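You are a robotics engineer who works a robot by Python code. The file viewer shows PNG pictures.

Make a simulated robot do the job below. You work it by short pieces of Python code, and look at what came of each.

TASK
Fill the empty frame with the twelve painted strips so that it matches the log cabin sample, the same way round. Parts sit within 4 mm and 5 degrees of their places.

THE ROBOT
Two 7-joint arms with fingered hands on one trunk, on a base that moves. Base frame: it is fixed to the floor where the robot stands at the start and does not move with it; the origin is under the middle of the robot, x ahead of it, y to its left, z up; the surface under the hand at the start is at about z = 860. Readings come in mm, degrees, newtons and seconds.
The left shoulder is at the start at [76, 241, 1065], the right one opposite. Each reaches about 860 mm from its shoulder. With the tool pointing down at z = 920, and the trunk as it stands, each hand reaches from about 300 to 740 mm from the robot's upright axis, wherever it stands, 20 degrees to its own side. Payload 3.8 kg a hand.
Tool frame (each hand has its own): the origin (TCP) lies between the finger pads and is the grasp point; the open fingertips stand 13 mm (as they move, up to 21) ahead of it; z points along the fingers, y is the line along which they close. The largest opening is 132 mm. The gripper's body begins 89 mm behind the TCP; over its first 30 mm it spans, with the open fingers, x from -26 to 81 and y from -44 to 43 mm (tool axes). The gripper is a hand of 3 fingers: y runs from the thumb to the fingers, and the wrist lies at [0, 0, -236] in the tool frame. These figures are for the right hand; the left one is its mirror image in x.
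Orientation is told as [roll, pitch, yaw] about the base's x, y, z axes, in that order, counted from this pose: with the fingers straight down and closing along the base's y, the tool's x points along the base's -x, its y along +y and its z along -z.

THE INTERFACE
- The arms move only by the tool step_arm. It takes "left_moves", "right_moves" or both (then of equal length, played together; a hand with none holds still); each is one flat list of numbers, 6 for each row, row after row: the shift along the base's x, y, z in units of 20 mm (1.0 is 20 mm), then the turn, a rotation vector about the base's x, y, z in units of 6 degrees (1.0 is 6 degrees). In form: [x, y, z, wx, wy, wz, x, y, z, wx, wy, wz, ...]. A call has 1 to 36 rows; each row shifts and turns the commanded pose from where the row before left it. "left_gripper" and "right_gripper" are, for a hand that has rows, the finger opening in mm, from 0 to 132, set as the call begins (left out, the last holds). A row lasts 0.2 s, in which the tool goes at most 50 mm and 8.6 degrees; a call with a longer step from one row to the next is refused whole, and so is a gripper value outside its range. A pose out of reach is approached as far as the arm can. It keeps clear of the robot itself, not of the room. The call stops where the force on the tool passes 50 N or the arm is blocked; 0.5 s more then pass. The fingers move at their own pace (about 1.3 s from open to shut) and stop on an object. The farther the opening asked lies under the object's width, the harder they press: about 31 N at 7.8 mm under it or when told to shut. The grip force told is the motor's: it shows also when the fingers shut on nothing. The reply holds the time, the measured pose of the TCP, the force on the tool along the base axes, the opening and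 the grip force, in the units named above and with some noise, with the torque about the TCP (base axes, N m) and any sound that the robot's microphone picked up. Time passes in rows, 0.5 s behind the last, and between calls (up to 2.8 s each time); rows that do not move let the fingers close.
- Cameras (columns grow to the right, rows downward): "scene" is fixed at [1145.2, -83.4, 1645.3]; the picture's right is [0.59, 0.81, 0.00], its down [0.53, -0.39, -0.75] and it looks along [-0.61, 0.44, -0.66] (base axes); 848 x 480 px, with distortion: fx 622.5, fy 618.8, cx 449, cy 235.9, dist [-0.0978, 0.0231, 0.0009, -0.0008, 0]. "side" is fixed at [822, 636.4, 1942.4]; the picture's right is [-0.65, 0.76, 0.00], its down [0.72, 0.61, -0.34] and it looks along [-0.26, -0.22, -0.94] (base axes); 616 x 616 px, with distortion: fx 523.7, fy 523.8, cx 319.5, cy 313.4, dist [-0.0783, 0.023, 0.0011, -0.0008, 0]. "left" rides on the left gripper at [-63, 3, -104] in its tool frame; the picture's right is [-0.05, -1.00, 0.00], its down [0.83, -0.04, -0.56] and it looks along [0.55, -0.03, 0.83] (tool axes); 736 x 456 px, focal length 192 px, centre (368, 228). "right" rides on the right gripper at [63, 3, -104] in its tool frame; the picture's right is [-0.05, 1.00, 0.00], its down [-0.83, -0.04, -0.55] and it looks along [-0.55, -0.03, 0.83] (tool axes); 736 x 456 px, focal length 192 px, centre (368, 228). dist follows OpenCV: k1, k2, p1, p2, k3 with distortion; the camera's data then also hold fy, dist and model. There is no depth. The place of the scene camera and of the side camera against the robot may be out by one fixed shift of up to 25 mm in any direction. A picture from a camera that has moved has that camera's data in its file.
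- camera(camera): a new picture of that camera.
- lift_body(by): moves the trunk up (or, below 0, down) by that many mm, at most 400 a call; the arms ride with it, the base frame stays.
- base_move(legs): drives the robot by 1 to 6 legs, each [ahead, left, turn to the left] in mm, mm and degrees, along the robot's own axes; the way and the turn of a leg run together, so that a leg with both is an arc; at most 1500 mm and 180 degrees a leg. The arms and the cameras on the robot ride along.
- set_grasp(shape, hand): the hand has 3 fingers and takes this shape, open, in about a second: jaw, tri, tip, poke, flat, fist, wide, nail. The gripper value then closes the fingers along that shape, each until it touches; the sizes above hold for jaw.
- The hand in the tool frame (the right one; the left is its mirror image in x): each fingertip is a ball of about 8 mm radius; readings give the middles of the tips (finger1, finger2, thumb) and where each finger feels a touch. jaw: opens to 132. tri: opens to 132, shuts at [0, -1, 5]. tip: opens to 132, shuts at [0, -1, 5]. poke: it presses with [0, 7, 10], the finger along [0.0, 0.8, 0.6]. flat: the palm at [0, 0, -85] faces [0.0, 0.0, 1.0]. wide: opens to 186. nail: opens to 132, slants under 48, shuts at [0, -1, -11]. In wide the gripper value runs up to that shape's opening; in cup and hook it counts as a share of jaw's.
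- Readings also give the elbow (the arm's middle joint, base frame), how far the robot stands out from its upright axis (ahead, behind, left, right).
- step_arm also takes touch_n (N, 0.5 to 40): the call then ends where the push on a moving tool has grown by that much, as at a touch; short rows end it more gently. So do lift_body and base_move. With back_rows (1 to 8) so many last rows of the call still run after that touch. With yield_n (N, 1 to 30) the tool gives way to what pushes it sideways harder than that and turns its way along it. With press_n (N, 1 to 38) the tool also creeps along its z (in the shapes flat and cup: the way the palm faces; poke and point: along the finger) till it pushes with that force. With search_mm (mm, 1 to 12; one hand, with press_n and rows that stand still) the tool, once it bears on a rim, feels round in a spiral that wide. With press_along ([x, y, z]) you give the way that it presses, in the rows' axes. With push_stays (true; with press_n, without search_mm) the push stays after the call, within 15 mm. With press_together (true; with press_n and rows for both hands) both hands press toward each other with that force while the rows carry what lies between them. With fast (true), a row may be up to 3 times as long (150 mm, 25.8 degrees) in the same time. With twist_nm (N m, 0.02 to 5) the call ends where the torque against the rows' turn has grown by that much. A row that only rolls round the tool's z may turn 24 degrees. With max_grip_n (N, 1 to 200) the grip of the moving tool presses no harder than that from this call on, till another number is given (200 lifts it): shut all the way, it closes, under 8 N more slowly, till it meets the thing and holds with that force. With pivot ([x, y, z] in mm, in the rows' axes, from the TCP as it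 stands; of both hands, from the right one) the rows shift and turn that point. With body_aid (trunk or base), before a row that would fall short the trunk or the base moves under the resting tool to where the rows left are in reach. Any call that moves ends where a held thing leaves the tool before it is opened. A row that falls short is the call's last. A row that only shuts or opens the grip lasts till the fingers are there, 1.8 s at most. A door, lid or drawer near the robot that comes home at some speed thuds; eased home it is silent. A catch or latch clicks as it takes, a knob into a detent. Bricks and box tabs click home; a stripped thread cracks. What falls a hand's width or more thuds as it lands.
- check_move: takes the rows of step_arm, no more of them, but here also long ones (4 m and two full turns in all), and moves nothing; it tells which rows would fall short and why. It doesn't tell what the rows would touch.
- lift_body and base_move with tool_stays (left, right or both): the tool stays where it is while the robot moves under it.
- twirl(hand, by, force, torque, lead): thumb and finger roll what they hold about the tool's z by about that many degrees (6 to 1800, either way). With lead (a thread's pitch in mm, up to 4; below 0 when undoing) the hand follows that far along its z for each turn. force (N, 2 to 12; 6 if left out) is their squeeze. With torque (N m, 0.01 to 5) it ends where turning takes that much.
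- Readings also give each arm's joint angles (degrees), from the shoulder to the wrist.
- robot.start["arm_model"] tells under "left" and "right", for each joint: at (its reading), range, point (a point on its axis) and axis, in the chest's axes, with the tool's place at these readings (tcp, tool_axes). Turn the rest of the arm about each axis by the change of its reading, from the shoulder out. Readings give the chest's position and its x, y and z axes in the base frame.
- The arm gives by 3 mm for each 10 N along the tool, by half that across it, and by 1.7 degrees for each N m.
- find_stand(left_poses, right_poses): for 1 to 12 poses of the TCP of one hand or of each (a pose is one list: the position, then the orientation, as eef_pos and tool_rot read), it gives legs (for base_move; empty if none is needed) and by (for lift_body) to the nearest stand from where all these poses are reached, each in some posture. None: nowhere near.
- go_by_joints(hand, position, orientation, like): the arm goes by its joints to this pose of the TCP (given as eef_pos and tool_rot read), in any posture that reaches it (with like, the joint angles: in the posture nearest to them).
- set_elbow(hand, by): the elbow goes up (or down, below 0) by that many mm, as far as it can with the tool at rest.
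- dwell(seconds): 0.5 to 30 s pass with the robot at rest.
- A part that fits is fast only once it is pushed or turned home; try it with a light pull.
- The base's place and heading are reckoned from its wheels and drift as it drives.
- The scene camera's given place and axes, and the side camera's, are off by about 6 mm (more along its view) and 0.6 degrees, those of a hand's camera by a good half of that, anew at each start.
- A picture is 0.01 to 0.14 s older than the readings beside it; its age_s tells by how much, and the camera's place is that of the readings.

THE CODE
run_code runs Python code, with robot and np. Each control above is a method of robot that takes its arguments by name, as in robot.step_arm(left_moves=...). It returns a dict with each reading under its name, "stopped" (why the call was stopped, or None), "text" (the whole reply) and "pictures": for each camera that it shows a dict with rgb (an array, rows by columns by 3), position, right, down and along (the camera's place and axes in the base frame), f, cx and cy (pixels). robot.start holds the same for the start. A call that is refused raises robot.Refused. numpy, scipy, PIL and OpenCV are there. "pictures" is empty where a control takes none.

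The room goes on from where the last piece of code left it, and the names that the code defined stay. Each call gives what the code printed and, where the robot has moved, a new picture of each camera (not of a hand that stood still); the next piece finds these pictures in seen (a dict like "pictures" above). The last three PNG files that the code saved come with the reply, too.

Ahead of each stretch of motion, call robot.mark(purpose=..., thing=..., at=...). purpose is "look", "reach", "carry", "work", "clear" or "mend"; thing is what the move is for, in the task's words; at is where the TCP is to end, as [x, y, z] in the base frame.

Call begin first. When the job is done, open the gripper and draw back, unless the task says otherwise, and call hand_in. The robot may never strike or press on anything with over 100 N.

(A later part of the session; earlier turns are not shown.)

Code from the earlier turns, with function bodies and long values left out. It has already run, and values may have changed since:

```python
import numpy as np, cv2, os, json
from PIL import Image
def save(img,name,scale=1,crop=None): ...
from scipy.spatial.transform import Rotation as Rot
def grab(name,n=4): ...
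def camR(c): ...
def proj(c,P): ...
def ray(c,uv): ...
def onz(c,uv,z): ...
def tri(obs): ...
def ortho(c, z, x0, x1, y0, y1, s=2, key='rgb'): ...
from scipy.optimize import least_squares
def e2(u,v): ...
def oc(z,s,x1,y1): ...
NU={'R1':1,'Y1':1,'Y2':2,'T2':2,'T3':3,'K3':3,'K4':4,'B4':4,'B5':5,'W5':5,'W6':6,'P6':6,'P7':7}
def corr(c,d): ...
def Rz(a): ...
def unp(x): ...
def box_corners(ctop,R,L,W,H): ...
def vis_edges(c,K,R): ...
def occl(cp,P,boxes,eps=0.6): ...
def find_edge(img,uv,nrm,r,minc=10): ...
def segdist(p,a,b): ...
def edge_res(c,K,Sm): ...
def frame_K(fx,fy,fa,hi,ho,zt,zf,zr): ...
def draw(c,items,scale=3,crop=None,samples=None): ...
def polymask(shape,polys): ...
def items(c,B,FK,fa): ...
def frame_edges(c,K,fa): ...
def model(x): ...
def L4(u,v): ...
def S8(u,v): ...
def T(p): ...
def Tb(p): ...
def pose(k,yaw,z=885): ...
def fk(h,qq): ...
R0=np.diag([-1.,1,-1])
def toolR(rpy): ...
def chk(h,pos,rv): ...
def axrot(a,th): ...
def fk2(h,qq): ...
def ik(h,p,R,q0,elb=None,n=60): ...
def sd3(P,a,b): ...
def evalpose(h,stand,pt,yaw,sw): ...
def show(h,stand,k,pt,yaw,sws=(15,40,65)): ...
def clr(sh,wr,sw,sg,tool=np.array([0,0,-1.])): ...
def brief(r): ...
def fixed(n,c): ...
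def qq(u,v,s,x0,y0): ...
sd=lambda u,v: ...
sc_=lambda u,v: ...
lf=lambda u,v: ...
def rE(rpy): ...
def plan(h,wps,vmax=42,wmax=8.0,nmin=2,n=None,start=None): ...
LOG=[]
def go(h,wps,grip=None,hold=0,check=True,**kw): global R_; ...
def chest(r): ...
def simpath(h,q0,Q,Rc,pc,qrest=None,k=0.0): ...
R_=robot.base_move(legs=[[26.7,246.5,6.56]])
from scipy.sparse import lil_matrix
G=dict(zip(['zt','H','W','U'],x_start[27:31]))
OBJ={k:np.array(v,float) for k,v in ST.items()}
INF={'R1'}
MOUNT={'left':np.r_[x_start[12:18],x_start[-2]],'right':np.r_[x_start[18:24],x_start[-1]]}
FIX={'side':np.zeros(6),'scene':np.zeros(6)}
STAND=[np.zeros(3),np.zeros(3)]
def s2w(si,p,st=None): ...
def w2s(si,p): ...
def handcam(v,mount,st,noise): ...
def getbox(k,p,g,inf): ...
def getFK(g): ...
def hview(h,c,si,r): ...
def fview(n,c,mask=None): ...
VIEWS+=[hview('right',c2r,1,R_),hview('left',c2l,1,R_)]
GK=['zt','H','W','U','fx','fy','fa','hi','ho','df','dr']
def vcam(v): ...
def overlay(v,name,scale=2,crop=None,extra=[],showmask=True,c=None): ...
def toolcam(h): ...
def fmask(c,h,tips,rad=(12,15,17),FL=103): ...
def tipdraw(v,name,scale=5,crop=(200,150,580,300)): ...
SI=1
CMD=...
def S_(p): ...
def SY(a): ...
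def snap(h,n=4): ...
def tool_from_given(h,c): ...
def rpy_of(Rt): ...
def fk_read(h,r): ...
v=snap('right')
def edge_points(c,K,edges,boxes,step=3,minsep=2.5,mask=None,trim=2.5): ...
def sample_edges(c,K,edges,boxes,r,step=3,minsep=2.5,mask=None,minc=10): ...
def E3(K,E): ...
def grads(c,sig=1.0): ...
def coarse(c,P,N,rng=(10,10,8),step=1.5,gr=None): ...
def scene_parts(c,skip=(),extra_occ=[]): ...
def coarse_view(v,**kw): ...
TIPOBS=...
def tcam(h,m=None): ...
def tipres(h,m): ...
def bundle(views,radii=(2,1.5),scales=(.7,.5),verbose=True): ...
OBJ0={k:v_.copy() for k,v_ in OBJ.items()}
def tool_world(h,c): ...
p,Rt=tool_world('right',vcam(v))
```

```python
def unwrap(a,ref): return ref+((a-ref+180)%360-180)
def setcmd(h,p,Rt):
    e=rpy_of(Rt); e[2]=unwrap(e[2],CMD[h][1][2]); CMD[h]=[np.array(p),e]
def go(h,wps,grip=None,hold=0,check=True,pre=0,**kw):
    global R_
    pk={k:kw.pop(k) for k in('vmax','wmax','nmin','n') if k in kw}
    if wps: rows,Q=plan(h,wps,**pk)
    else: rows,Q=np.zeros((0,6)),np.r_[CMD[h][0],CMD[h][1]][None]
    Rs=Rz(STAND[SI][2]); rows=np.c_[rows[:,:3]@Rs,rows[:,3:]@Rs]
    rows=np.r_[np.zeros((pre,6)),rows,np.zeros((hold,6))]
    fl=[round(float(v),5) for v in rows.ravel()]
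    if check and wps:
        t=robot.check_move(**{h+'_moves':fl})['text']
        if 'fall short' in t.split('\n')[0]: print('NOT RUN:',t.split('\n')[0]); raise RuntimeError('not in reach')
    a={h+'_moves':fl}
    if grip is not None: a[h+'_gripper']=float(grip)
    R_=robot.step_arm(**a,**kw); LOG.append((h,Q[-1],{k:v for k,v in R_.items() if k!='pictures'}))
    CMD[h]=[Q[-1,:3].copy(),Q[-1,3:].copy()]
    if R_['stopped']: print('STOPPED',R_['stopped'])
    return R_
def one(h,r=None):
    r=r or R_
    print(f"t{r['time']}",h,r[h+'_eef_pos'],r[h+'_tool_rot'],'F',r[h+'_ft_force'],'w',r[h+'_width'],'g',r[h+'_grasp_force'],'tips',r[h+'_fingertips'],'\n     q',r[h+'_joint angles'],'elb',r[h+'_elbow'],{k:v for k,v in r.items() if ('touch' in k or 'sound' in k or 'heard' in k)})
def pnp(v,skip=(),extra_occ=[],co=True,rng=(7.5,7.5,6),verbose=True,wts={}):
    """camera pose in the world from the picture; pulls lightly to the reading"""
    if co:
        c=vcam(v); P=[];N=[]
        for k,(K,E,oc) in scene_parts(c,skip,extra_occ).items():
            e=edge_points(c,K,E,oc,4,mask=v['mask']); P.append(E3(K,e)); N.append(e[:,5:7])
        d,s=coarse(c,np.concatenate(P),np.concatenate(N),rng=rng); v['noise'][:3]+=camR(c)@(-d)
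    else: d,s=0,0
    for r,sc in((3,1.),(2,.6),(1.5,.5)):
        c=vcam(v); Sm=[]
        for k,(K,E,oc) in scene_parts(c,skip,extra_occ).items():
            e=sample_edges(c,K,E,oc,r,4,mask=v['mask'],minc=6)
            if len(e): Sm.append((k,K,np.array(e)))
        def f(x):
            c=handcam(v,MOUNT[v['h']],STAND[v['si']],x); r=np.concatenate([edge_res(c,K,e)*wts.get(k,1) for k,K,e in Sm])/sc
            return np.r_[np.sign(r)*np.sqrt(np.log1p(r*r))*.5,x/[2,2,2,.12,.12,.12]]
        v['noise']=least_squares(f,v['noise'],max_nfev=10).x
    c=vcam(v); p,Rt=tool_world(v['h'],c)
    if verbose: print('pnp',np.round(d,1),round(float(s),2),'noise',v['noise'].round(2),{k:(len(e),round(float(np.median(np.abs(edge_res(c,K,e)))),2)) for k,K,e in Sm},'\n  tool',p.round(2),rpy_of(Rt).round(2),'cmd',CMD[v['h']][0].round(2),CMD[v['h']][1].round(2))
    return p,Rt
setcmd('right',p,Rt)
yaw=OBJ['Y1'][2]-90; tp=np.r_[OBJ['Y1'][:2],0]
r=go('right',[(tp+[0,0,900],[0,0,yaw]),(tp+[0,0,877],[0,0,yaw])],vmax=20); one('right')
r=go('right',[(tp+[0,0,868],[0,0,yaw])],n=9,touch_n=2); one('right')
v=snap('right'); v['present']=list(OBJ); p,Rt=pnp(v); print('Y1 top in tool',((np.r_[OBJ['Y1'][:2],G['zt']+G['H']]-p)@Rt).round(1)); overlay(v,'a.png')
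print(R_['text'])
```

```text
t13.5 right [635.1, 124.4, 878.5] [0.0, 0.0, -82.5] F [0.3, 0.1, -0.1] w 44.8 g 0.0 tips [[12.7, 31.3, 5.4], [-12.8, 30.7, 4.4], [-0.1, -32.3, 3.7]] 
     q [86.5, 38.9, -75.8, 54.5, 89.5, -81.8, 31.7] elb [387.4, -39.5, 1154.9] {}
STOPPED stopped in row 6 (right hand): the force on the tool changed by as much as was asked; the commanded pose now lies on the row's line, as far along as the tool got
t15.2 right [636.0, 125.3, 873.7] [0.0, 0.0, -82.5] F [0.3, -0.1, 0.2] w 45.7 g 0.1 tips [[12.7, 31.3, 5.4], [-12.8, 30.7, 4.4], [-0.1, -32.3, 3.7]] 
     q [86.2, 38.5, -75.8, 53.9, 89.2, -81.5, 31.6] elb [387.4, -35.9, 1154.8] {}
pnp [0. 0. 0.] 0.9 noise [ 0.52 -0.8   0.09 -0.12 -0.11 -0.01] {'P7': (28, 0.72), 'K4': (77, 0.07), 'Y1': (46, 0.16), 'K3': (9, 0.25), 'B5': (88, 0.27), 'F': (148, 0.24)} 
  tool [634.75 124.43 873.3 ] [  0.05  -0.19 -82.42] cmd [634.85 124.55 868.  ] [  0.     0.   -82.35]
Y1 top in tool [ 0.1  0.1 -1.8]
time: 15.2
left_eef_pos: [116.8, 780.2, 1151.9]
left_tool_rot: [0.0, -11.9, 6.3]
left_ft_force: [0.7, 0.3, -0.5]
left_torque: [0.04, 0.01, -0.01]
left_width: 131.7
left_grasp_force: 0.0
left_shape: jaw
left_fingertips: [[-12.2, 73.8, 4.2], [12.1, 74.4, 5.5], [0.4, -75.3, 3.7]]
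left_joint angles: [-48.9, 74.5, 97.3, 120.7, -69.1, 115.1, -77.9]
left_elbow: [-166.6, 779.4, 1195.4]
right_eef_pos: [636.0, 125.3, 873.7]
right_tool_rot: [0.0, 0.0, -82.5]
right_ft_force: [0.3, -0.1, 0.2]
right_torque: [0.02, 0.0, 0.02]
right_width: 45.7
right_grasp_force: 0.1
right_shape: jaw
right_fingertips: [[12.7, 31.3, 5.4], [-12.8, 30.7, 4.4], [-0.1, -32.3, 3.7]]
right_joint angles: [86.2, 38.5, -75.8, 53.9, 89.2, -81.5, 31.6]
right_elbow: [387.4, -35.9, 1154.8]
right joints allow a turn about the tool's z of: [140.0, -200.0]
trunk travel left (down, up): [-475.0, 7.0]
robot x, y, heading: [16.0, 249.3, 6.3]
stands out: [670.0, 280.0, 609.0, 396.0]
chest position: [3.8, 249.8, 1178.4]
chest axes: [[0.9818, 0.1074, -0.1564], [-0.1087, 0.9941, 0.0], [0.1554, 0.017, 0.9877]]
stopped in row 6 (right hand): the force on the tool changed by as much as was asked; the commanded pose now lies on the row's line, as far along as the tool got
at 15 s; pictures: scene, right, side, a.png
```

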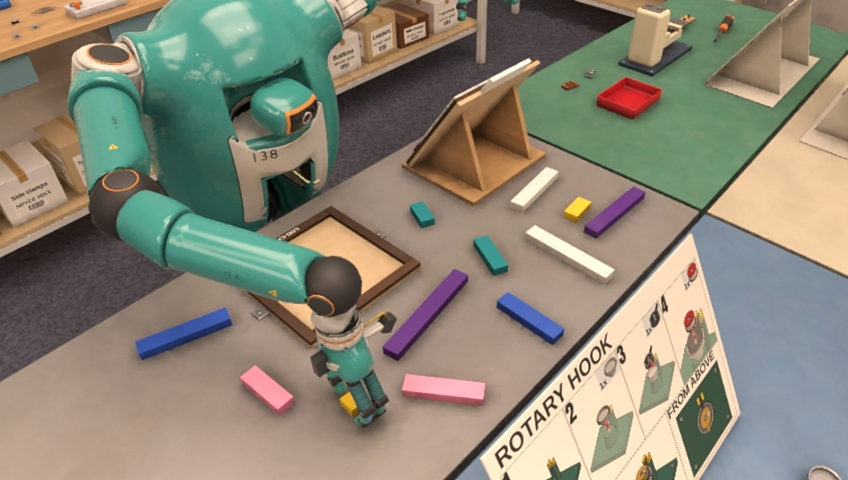

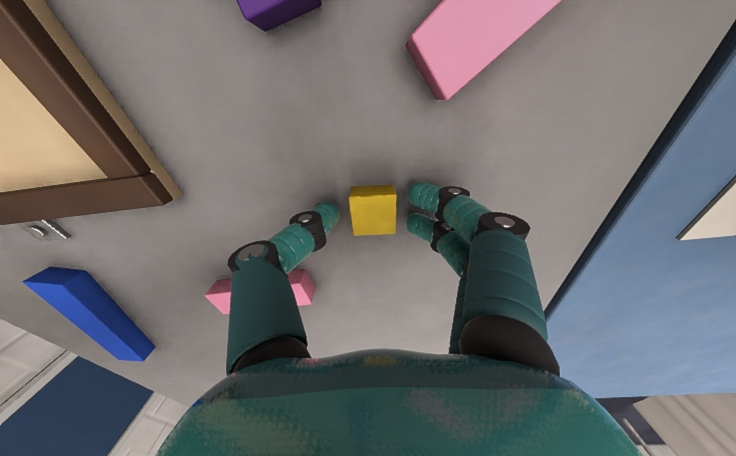

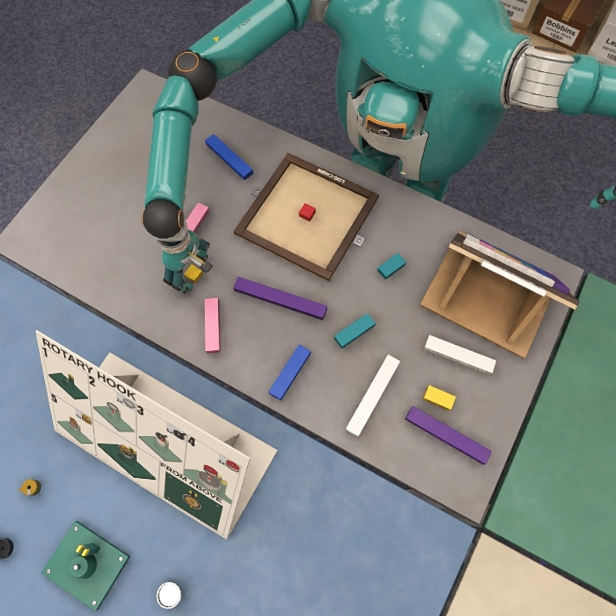

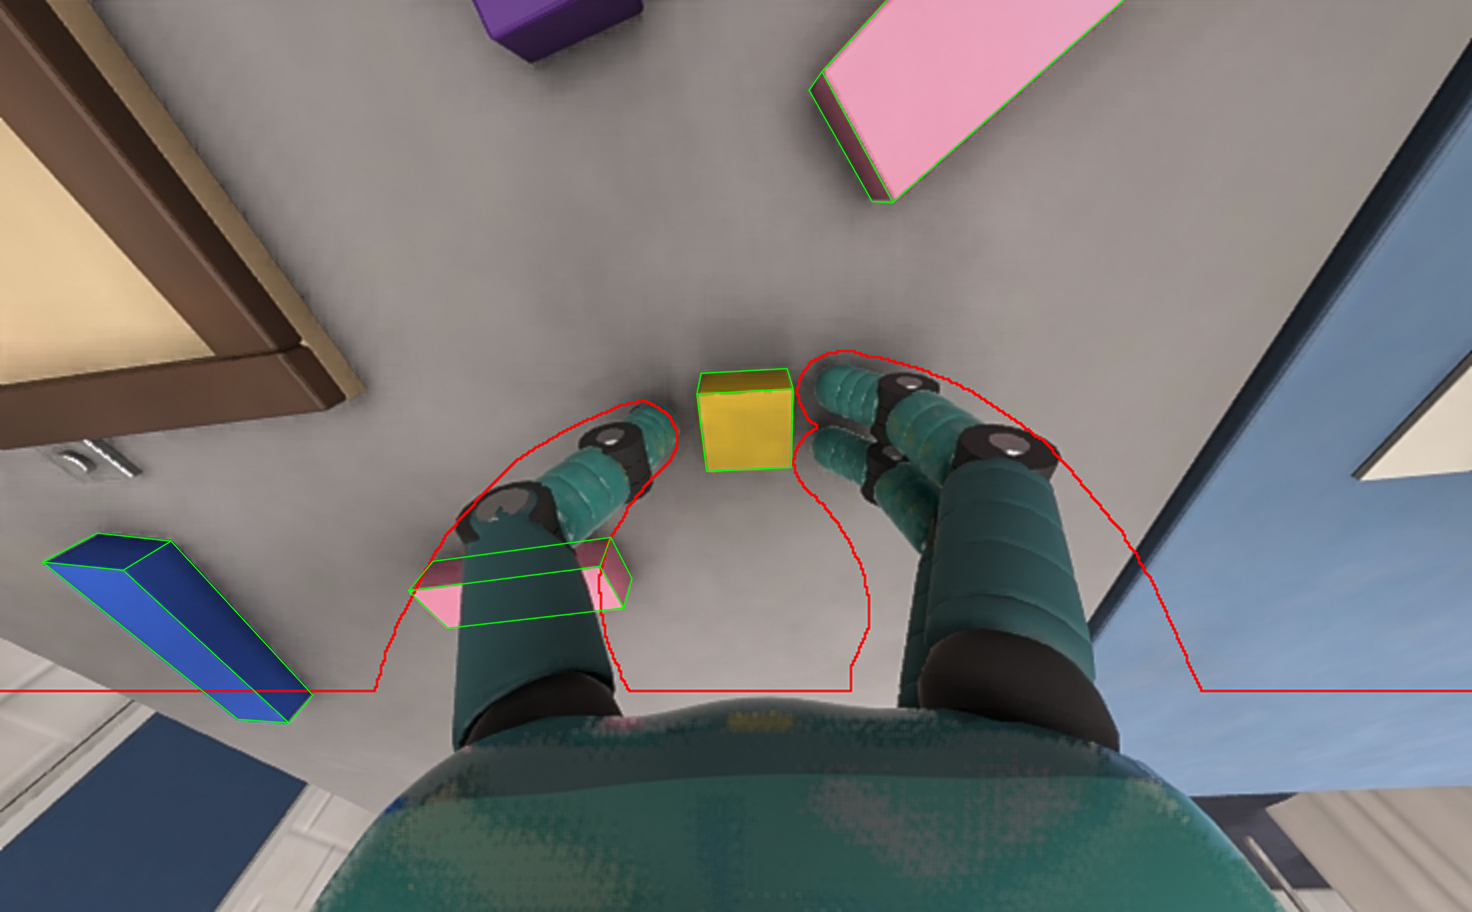

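```python
setcmd('right',p,Rt); CMD['right'][1][:2]=0
r=go('right',[(CMD['right'][0]+[0,0,1.5],CMD['right'][1])],n=1,hold=2,grip=15,max_grip_n=10,check=False); one('right'); print(r['text'][r['text'].find('right_eef'):])
v=snap('right'); p,Rt=pnp(v,skip=['Y1']); print('Y1 top in tool',((np.r_[OBJ['Y1'][:2],G['zt']+G['H']]-p)@Rt).round(1)); overlay(v,'a.png',6,(280,150,500,280))
```

```text
t16.2 right [635.0, 124.2, 876.0] [0.0, 0.0, -82.5] F [0.5, -0.2, 0.3] w 26.9 g 9.9 tips [[12.3, 22.0, 5.1], [-11.5, 22.2, 5.4], [0.0, -19.7, 3.9]] 
     q [86.2, 38.7, -75.7, 54.0, 89.3, -81.6, 31.5] elb [387.4, -39.2, 1156.1] {'right_touch': [[10.8, 15.5, 4.5], [-10.7, 16.2, 5.4], [0.2, -13.1, 4.7]]}
right_eef_pos: [635.0, 124.2, 876.0]
right_tool_rot: [0.0, 0.0, -82.5]
right_ft_force: [0.5, -0.2, 0.3]
right_mean force: [0.07, -0.12, -0.35]
right_torque: [0.01, -0.02, 0.01]
right_width: 26.9
right_grasp_force: 9.9
right_shape: jaw
right_fingertips: [[12.3, 22.0, 5.1], [-11.5, 22.2, 5.4], [0.0, -19.7, 3.9]]
right_touch: [[10.8, 15.5, 4.5], [-10.7, 16.2, 5.4], [0.2, -13.1, 4.7]]
right_joint angles: [86.2, 38.7, -75.7, 54.0, 89.3, -81.6, 31.5]
right_elbow: [387.4, -39.2, 1156.1]
right joints allow a turn about the tool's z of: [140.0, -200.0]
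trunk travel left (down, up): [-475.0, 7.0]
robot x, y, heading: [16.0, 249.3, 6.3]
stands out: [665.0, 280.0, 609.0, 397.0]
chest position: [3.9, 249.8, 1178.5]
chest axes: [[0.9819, 0.1074, -0.1563], [-0.1087, 0.9941, 0.0], [0.1554, 0.017, 0.9877]]
pnp [-3.  0.  0.] 0.88 noise [ 1.89 -0.18  0.43 -0.13  0.02  0.05] {'P7': (23, 0.85), 'K4': (75, 0.12), 'K3': (10, 0.29), 'B5': (93, 0.33), 'F': (148, 0.2)} 
  tool [635.09 123.03 874.08] [ -0.05  -0.13 -82.42] cmd [634.75 124.43 874.8 ] [  0.     0.   -82.42]
Y1 top in tool [ 1.5 -0.  -1.1]
at 16 s; pictures: scene, right, side, a.png
```

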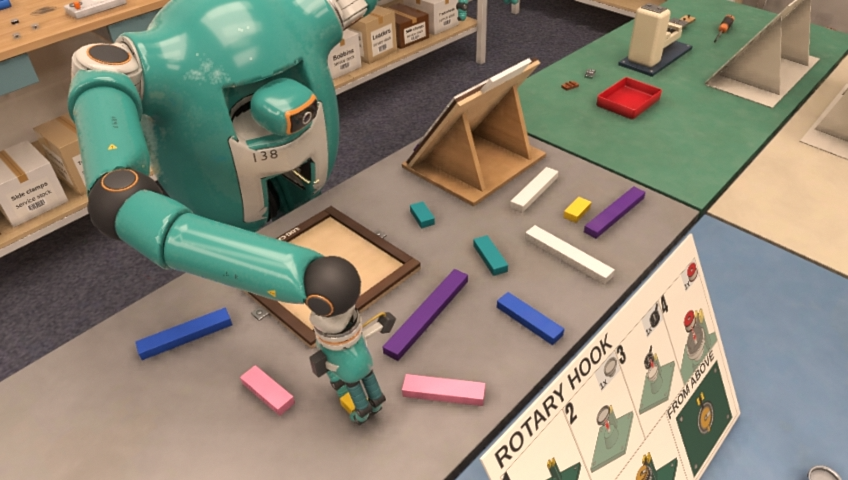

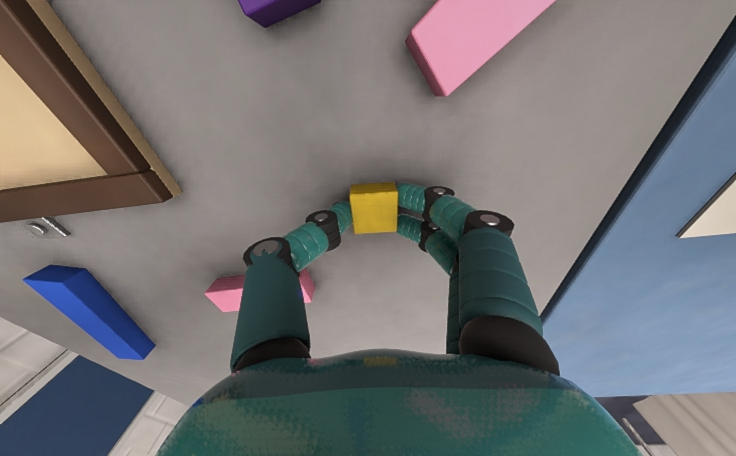

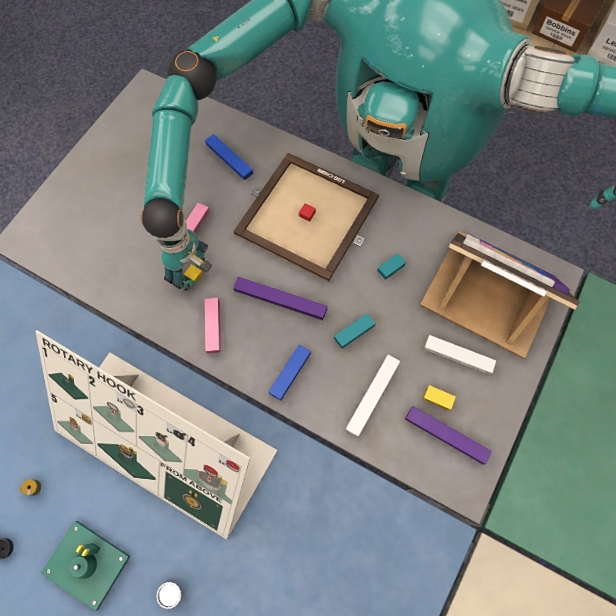

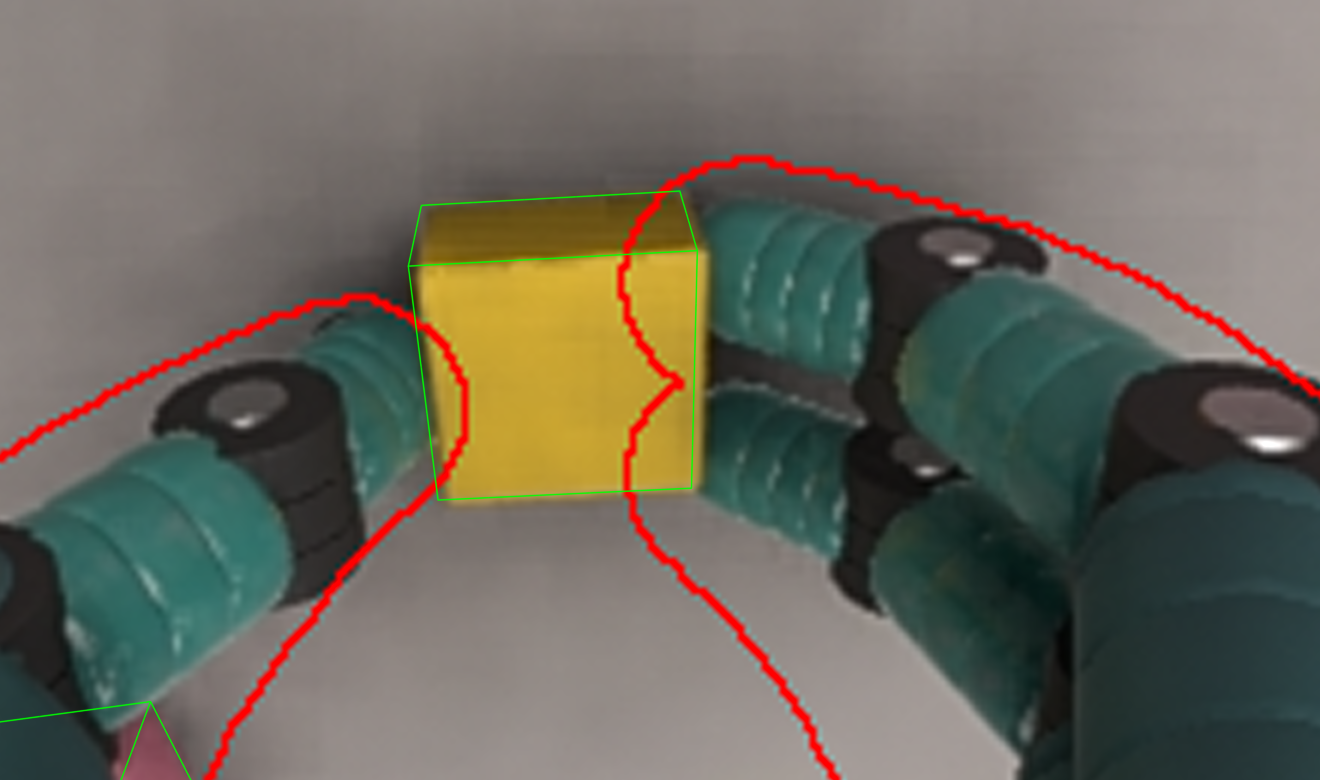

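```python
from scipy.spatial import cKDTree
TGT={'Y1':(0,-1,0),'Y2':(1,-.5,90),'T2':(.5,1,0),'T3':(-1,0,90),'K3':(0,-2,0),'K4':(2,-.5,90),'B4':(.5,2,0),'B5':(-2,0,90),'W5':(0,-3,0),'W6':(3,-.5,90),'P6':(.5,3,0),'P7':(-3,0,90),'R1':(0,0,0)}
def F2W(u,v_,z=0): return np.array([G['fx'],G['fy'],0])+Rz(G['fa'])@[u,v_,z]
def W2F(p): return (np.r_[p[:2],0]-[G['fx'],G['fy'],0])@Rz(G['fa'])
def dims(k): return G['W']+(NU[k]-1)*G['U'],G['W'],G['H']
def heldbox(k,hp,p,Rt):
    """hp: top centre in the tool frame, then euler zyx of the box against the tool's upright axes"""
    Rb=Rt@R0@Rot.from_euler('ZYX',hp[3:6],degrees=True).as_matrix()
    return (p+Rt@hp[:3],Rb,*dims(k))
def tohp(box,p,Rt): return np.r_[(box[0]-p)@Rt,Rot.from_matrix(R0@Rt.T@box[1]).as_euler('ZYX',degrees=True)]
HELD={}
def collect(c,B,mask,mask_held=None,hk=None,step=3,sep=2.6):
    parts={k:(box_corners(*b),vis_edges(c,box_corners(*b),b[1]),[B[q] for q in B if q!=k]) for k,b in B.items()}
    FK=getFK(G); parts['F']=(FK,frame_edges(c,FK,G['fa']),list(B.values()))
    pts={k:edge_points(c,K,E,oc,step,mask=(mask_held if k==hk else mask)) for k,(K,E,oc) in parts.items()}
    dense={}
    for k,(K,E,oc) in parts.items():
        if not len(pts[k]): continue
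        P=np.concatenate([np.linspace(K[e[0]],K[e[1]],int(np.linalg.norm(K[e[0]]-K[e[1]])*1.5)+2) for e in E]); P=P[(P-c['position'])@c['along']>25]
        P=P[~occl(c['position'],P,oc,eps=.2)]
        if len(P): dense[k]=proj(c,P)
    for k in pts:
        o=[d for q,d in dense.items() if q!=k]
        if len(pts[k]) and o: pts[k]=pts[k][cKDTree(np.concatenate(o)).query(pts[k][:,3:5])[0]>sep]
    return {k:e for k,e in pts.items() if len(e)}
def see(h,free=(),skip=(),co=True,hsig=(1.5,1.5,.5,2,.7,.7),fsig=(1.5,1.5,1.5),n=4,v=None,radii=(3,2,1.5),verbose=True,upd=True):
    v=v or snap(h,n); hk=HELD[h][0] if h in HELD else None; free=list(free)
    other=[HELD[o][0] for o in HELD]
    mh=fmask(v['c'],h,np.array(v['read'][h+'_fingertips'])*[1,1.0,1]+[[0,4,-4],[0,4,-4],[0,-4,-4]],rad=(6.5,12,16))
    def un(x):
        c=handcam(v,MOUNT[h],STAND[v['si']],x[:6]); p,Rt=tool_world(h,c)
        B={k:getbox(k,x[6+3*free.index(k):][:3] if k in free else OBJ[k],G,k in INF) for k in OBJ if k not in skip and k not in other}
        if hk: B[hk]=heldbox(hk,x[-6:],p,Rt)
        return c,B,p,Rt
    x0=np.r_[np.zeros(6),np.concatenate([OBJ[k] for k in free]) if free else [],HELD[h][1] if hk else []]; x=x0.copy()
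    sig=np.r_[[2,2,2,.12,.12,.12],np.tile(fsig,len(free)),hsig if hk else []]
    d=0;s=0
    if co:
        c,B,p,Rt=un(x); E=collect(c,B,v['mask'],mh,hk,4); Ks={k:box_corners(*B[k]) for k in B}; Ks['F']=getFK(G)
        ks=[k for k in E if k!=hk]
        d,s=coarse(c,np.concatenate([E3(Ks[k],E[k]) for k in ks]),np.concatenate([E[k][:,5:7] for k in ks]),rng=(6,6,4.5) if co is True else co); x[:3]+=camR(c)@(-d)
    for r in radii:
        sc=max(.5,r/3); c,B,p,Rt=un(x); E=collect(c,B,v['mask'],mh,hk)
        for k in list(E):
            e=E[k]; off,g,_=find_edge(c['imf'],e[:,3:5],e[:,5:7],r,6); e[:,3:5]+=off[:,None]*e[:,5:7]; E[k]=e[g]
            if not g.any(): del E[k]
        FK=getFK(G)
        def f(x):
            c,B,p,Rt=un(x); r=np.concatenate([edge_res(c,FK if k=='F' else box_corners(*B[k]),e) for k,e in E.items()])/sc
            return np.r_[np.sign(r)*np.sqrt(np.log1p(r*r))*.5,(x-x0)/sig]
        for it in range(5):
            f0=f(x); J=np.array([(f(x+1e-4*e)-f0)/1e-4 for e in np.eye(len(x))]).T; x=x-np.linalg.solve(J.T@J,J.T@f0)
    c,B,p,Rt=un(x); v['noise']=x[:6].copy(); v.update(cam=c,B=B,p=p,Rt=Rt,E=E,hk=hk)
    if verbose:
        print(' see',np.round(d,1),round(float(s),2),'noise',x[:6].round(1),{k:(len(e),round(float(np.median(np.abs(edge_res(c,FK if k=='F' else box_corners(*B[k]),e)))),2)) for k,e in E.items()})
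        print('  tool',p.round(2),rpy_of(Rt).round(2),' minus cmd',(p-CMD[h][0]).round(2),round(float((rpy_of(Rt)[2]-CMD[h][1][2]+180)%360-180),2))
    if upd:
        for i,k in enumerate(free): OBJ[k]=x[6+3*i:][:3].copy()
        if hk: HELD[h]=(hk,x[-6:].copy())
    if hk and verbose:
        b=B[hk]; print('  held',x[-6:].round(2),'| in frame',inframe(b))
    return v
def inframe(b):
    e=Rot.from_matrix(b[1]).as_euler('ZYX',degrees=True); f=W2F(b[0])
    return np.array([f[0],f[1],b[0][2]-G['H']-G['zt']-G['df'],(e[0]-G['fa']+45)%90-45,e[1],e[2]]).round(2)
def show_(v,name='a.png',scale=3,crop=(160,40,580,330),samples=False):
    c=v['cam']; im=cv2.resize(c['rgb'],None,fx=scale,fy=scale,interpolation=cv2.INTER_CUBIC); FK=getFK(G)
    parts={k:(box_corners(*b),vis_edges(c,box_corners(*b),b[1]),[v['B'][q] for q in v['B'] if q!=k]) for k,b in v['B'].items()}; parts['F']=(FK,frame_edges(c,FK,G['fa']),list(v['B'].values()))
    for k,(K,E,oc) in parts.items():
        P=np.concatenate([np.linspace(K[e[0]],K[e[1]],int(np.linalg.norm(K[e[0]]-K[e[1]])/1.5)+2) for e in E]); P=P[(P-c['position'])@c['along']>25]
        if not len(P): continue
        P=P[~occl(c['position'],P,oc,eps=.2)]
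        if not len(P): continue
        for u in (proj(c,P)+.5)*scale-.5:
            if abs(u).max()<9000: cv2.circle(im,(int(round(u[0]*16)),int(round(u[1]*16))),10,(255,0,255) if k==v['hk'] else (0,255,255) if k=='F' else (0,255,0),-1,cv2.LINE_AA,4)
    if crop: im=im[crop[1]*scale:crop[3]*scale,crop[0]*scale:crop[2]*scale]
    Image.fromarray(im).save(name)
def take(h,k,v):
    """after closing: the strip still lies on the table"""
    HELD[h]=(k,tohp(getbox(k,OBJ[k],G,False),v['p'],v['Rt']))
def tool_for(h,u,v_,dz,ang):
    """tool pose (upright) that puts the held strip at frame place u,v, bottom dz over the floor, at frame angle ang"""
    k,hp=HELD[h]; yaw=G['fa']+ang-hp[3]; ref=tool_for.ref
    per=90 if k=='Y1' else 180; yaw=ref+((yaw-ref+per/2)%per-per/2)
    rpy=np.array([tool_for.rp[0],tool_for.rp[1],yaw]); Rt=toolR(rpy)
    return F2W(u,v_,G['zt']+G['df']+G['H']+dz)-Rt@hp[:3],rpy
tool_for.rp=(0,0)
v['p'],v['Rt']=p,Rt; take('right','Y1',v); v=see('right',v=v,co=True,hsig=(2,2,.3,3,.5,.5)); show_(v,'b.png',6,(280,150,500,280))
print('R1 in frame',W2F(OBJ['R1']),OBJ['R1'][2]-G['fa'])
setcmd('right',v['p'],v['Rt']); CMD['right'][1][:2]=0
tool_for.ref=-78; tp,tr=tool_for('right',0,-32.5,26,0)
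robot.mark(purpose='carry',thing='small yellow strip',at=[round(a) for a in S_(tp-[0,0,26])])
p0=CMD['right'][0]
r=go('right',[(p0+[-6,1,35],CMD['right'][1]),(tp+[25,-6,22],tr),(tp,tr)]); one('right')
v=see('right',free=['R1']); show_(v); print('R1 in frame',W2F(OBJ['R1']),OBJ['R1'][2]-G['fa'])
```

```text
see [-3.  0.  0.] 0.88 noise [ 1.8 -0.2  0.4 -0.1  0.   0.1] {'P7': (33, 0.77), 'K4': (99, 0.11), 'K3': (14, 0.28), 'B5': (127, 0.32), 'Y1': (62, 0.15), 'F': (171, 0.2)}
  tool [635.06 123.03 874.15] [ -0.02  -0.14 -82.42]  minus cmd [ 0.31 -1.4  -0.64] -0.01
  held [ 1.44  0.97 -1.14 90.62 -0.04 -0.06] | in frame [ 256.6  -148.98   -8.58   -3.28   -0.01   -0.2 ]
R1 in frame [0.31630476 0.08915035 0.        ] 0.26256409538889436
t18.7 right [360.5, 188.9, 911.2] [0.2, 0.2, -79.1] F [0.2, 0.8, 0.3] w 25.3 g 10.1 tips [[11.2, 21.8, 5.2], [-11.5, 21.0, 4.8], [0.2, -21.2, 4.4]] 
     q [85.2, 52.5, -75.5, 125.7, 84.2, -84.5, 86.4] elb [367.4, -109.4, 1178.1] {'right_touch': [[11.0, 15.7, 4.5], [-11.6, 14.6, 5.1], [0.7, -13.6, 3.4]]}
 see [-1.5  0.   0. ] 0.96 noise [ 1.7  0.3  0.2  0.  -0.   0. ] {'P7': (139, 0.41), 'K4': (62, 0.47), 'B5': (26, 0.37), 'R1': (60, 0.25), 'Y1': (62, 0.14), 'F': (235, 0.2)}
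  tool [359.64 187.69 910.24] [  0.31   0.18 -78.94]  minus cmd [-0.86  1.59  1.51] 0.2
  held [ 1.89  0.42 -1.15 90.58  0.04 -0.35] | in frame [ -1.09 -30.32  27.54   0.16  -0.27  -0.17]
R1 in frame [ 0.02454782 -0.55227035  0.        ] 0.08403987497919374
at 19 s; pictures: scene, right, side, b.png, a.png
```

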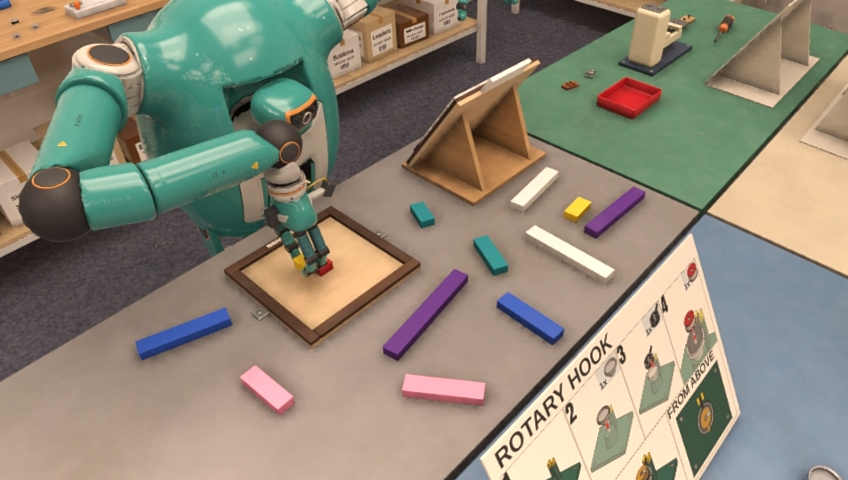

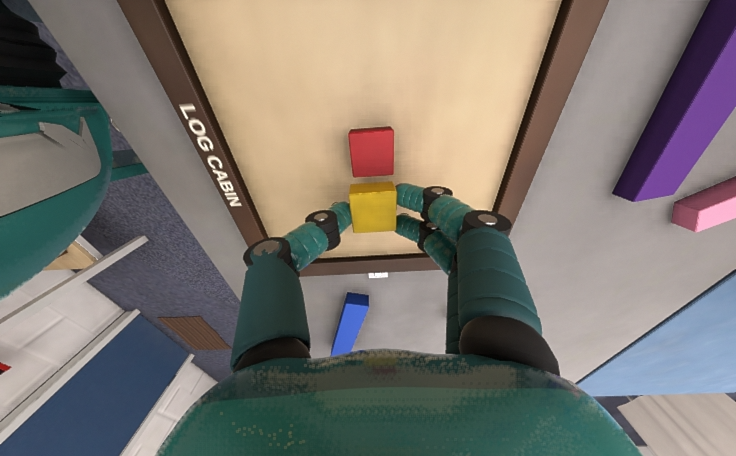

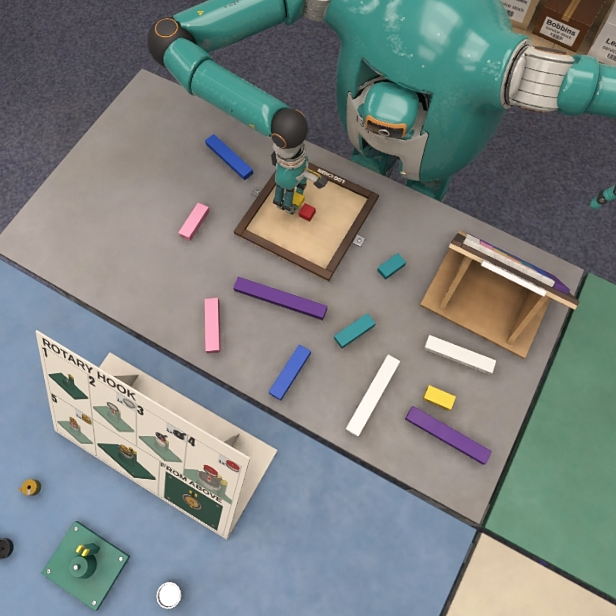

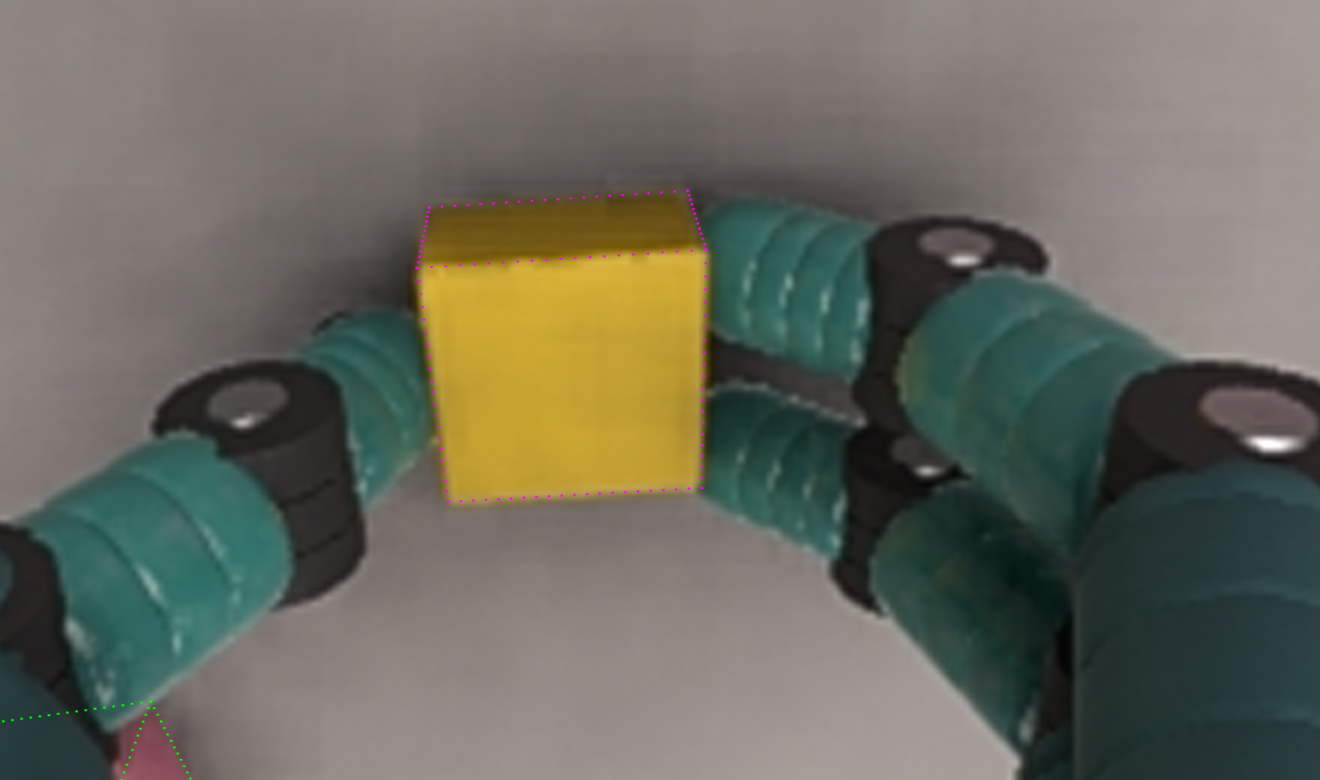

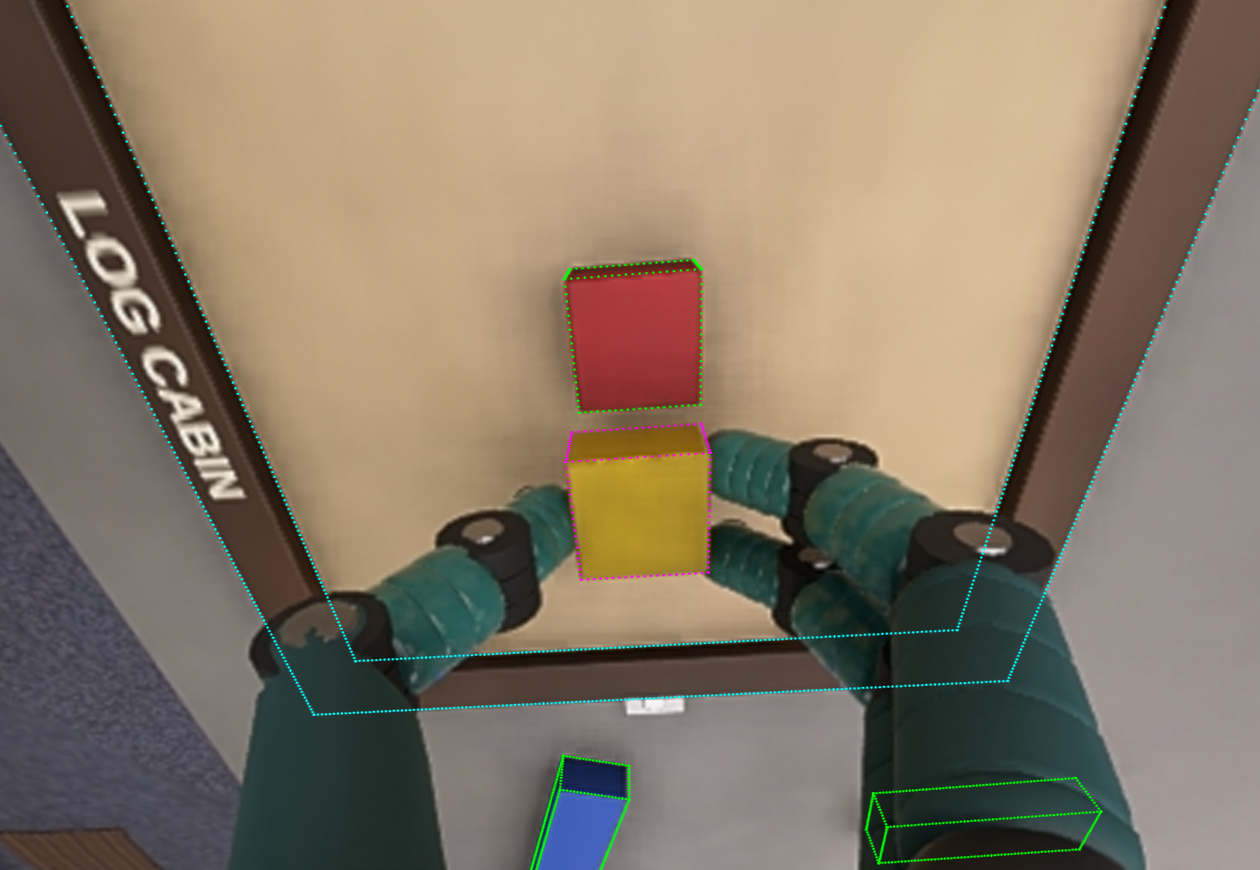

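```python
def addview(v,present):
    u=dict(v); u['present']=list(present); u['only']=None; m=v['mask'].astype(np.uint8)
    if v.get('hk'):
        hull=cv2.convexHull(proj(v['cam'],box_corners(*v['B'][v['hk']])).astype(np.int32)); mm=np.zeros_like(m); cv2.fillPoly(mm,[hull],1); m|=cv2.dilate(mm,np.ones((7,7),np.uint8))
    u['mask']=m>0; VIEWS.append(u)
addview(v,[k for k in OBJ if k!='Y1'])
bundle(VIEWS,radii=(2,1.5),scales=(.6,.5))
print('R1 in frame',W2F(OBJ['R1']),OBJ['R1'][2]-G['fa'])
def far(): return [k for k in OBJ if k not in INF and k not in [HELD[h][0] for h in HELD]]
v=see('right',v=v,skip=far(),free=['R1']); print('R1 in frame',W2F(OBJ['R1']),OBJ['R1'][2]-G['fa'])
setcmd('right',v['p'],v['Rt']); CMD['right'][1][:2]=0
tp,tr=tool_for('right',0,-31.8,1.5,0)
r=go('right',[(tp+[0,0,14],tr),(tp,tr)],vmax=9); one('right')
v=see('right',skip=far(),free=['R1']); show_(v,'a.png',6,(280,110,500,280)); print('R1 in frame',W2F(OBJ['R1']),OBJ['R1'][2]-G['fa'])
```

```text
2 4360 0.195 [858.26  16.98  29.09  30.05 354.66 219.66  11.45 105.77 125.4    8.77  15.2 ]
1.5 4372 0.216 [858.43  16.99  29.08  30.03 354.71 219.64  11.46 105.75 125.36   8.77  15.25]
mount {'left': array([ 1.431, -0.334,  0.948, -0.687,  0.277,  0.207,  1.007]), 'right': array([-2.473,  2.6  , -5.067, -0.37 , -0.124,  0.216,  1.   ])} 
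stand [array([0., 0., 0.]), array([-0.99, -3.27,  0.1 ])] tipres [ 0.2 -0.   0.   0.6]
[[0.2, -0.7, 0.4], [-0.7, 0.3, -0.6], [-0.7, 0.7, 0.2], [0.5, 0.1, 0.1], [0.2, -0.1, -0.4], [-0.6, -0.5, 0.2], [0.1, 0.2, -0.1], [-0.4, -0.4, -0.6], [0.9, -0.1, 0.2]]
R1 in frame [ 0.09329351 -0.05862162  0.        ] 0.08845938026846412
 see [-1.5  0.   0. ] 0.96 noise [ 0.9 -0.1  0.2 -0.   0.   0. ] {'R1': (60, 0.28), 'Y1': (62, 0.14), 'F': (235, 0.07)}
  tool [359.51 187.94 910.14] [  0.31   0.15 -78.9 ]  minus cmd [-1.    1.85  1.41] 0.24
  held [ 2.05  0.49 -1.25 90.57  0.11 -0.72] | in frame [ -1.1  -29.98  27.21   0.2   -0.2   -0.57]
R1 in frame [ 0.0010401 -0.132296   0.       ] 0.06811531805943005
t20.2 right [360.9, 187.3, 884.1] [0.1, 0.2, -79.0] F [0.1, -0.5, 0.3] w 25.3 g 10.4 tips [[11.2, 21.8, 5.2], [-11.5, 21.0, 4.8], [0.2, -21.2, 4.4]] 
     q [82.4, 51.6, -77.5, 124.4, 80.3, -82.8, 85.7] elb [368.1, -112.2, 1161.9] {'right_touch': [[11.0, 14.6, 4.6], [-10.6, 15.4, 4.9], [0.2, -13.7, 4.0]]}
 see [ 0.  -1.5  0. ] 0.97 noise [ 0.2 -1.  -0.6  0.  -0.   0. ] {'R1': (69, 0.33), 'Y1': (48, 0.13), 'F': (249, 0.19)}
  tool [361.13 186.62 883.01] [  0.13   0.21 -78.89]  minus cmd [ 0.2   0.25 -1.43] 0.22
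  held [ 1.91  0.51 -1.18 90.82  0.12 -0.7 ] | in frame [  0.25 -31.73   0.     0.47  -0.02  -0.49]
R1 in frame [ 0.08460885 -0.03741578  0.        ] -0.13727227965378574
at 20 s; pictures: scene, right, side, a.png
```

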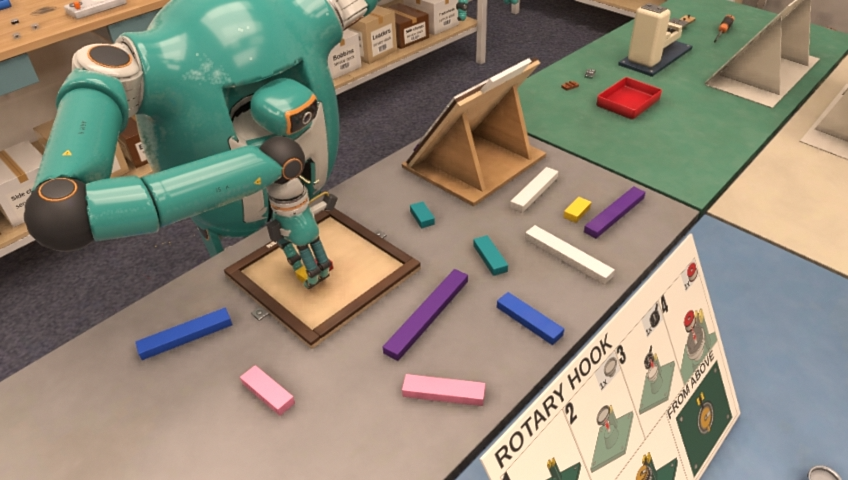

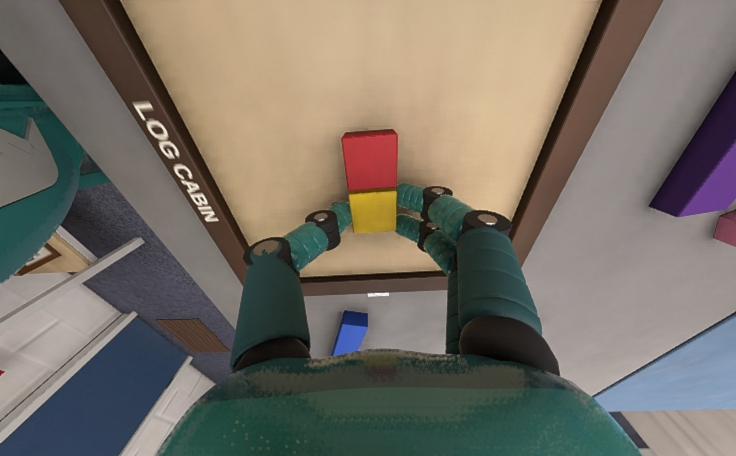

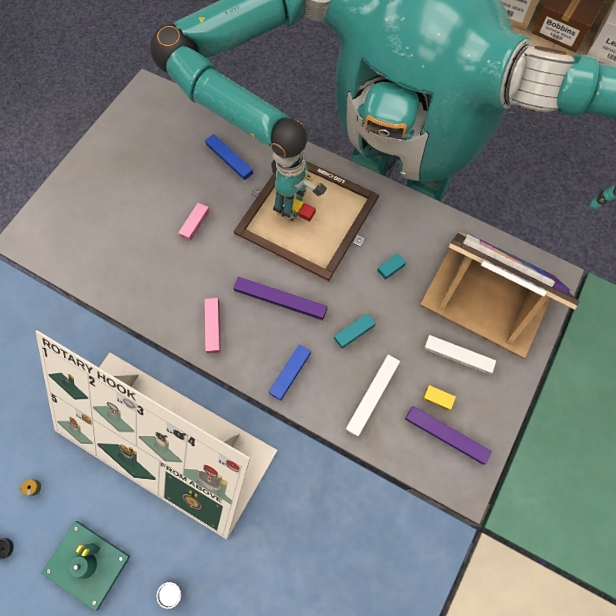

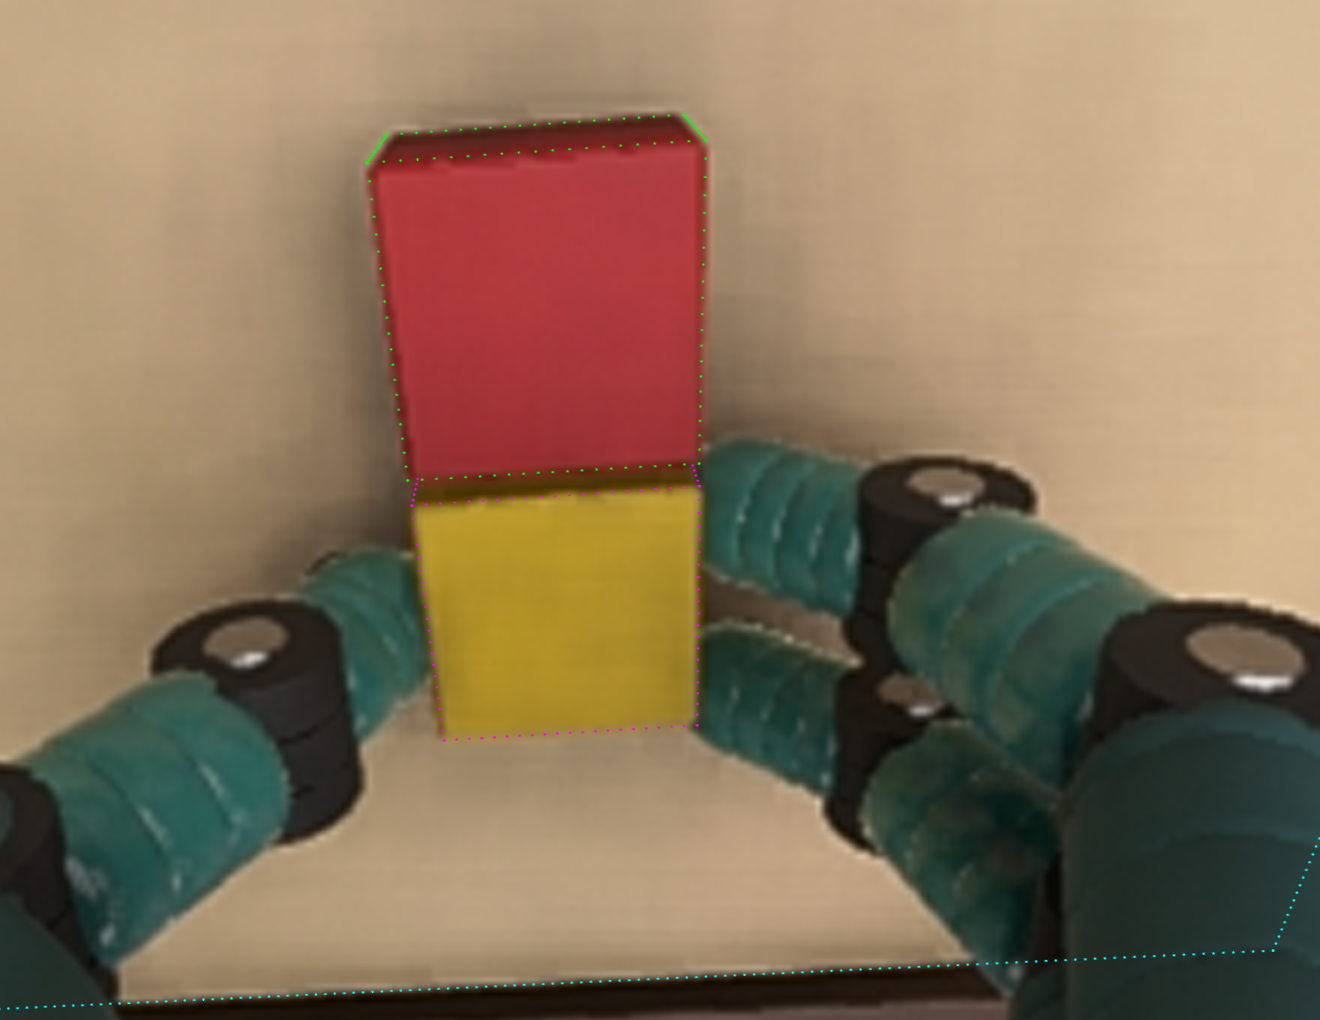

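```python
setcmd('right',v['p'],v['Rt']); 
tool_for.rp=tuple(CMD['right'][1][:2]); tp,tr=tool_for('right',0,-29.2,-0.3,0)
r=go('right',[(tp,tr)],n=2,hold=1); one('right')
v=see('right',skip=far(),free=['R1'],co=False); show_(v,'a.png',6,(280,110,500,280)); print('R1 in frame',W2F(OBJ['R1']),OBJ['R1'][2]-G['fa'])
```

```text
t20.9 right [361.2, 189.5, 884.2] [0.3, 0.2, -79.6] F [-0.3, 0.3, -0.9] w 25.3 g 9.9 tips [[11.2, 21.8, 5.2], [-11.5, 21.0, 4.8], [0.2, -21.2, 4.4]] 
     q [82.4, 51.3, -77.5, 124.3, 80.3, -83.0, 86.5] elb [368.8, -107.5, 1161.5] {'right_touch': [[10.7, 14.8, 4.8], [-11.3, 14.5, 5.1], [-0.4, -13.8, 3.3]]}
 see 0 0.0 noise [-0.1 -1.4 -0.7  0.  -0.   0. ] {'R1': (57, 0.32), 'Y1': (34, 0.17), 'F': (248, 0.19)}
  tool [360.73 188.   882.96] [  0.19   0.19 -79.43]  minus cmd [ 0.37 -1.05  0.26] -0.08
  held [ 1.84  0.52 -1.11 90.68  0.05 -0.67] | in frame [  0.16 -30.38  -0.11  -0.21  -0.14  -0.49]
R1 in frame [-0.01664719 -0.1268501   0.        ] -0.16643661864036297
at 21 s; pictures: scene, side, a.png
```

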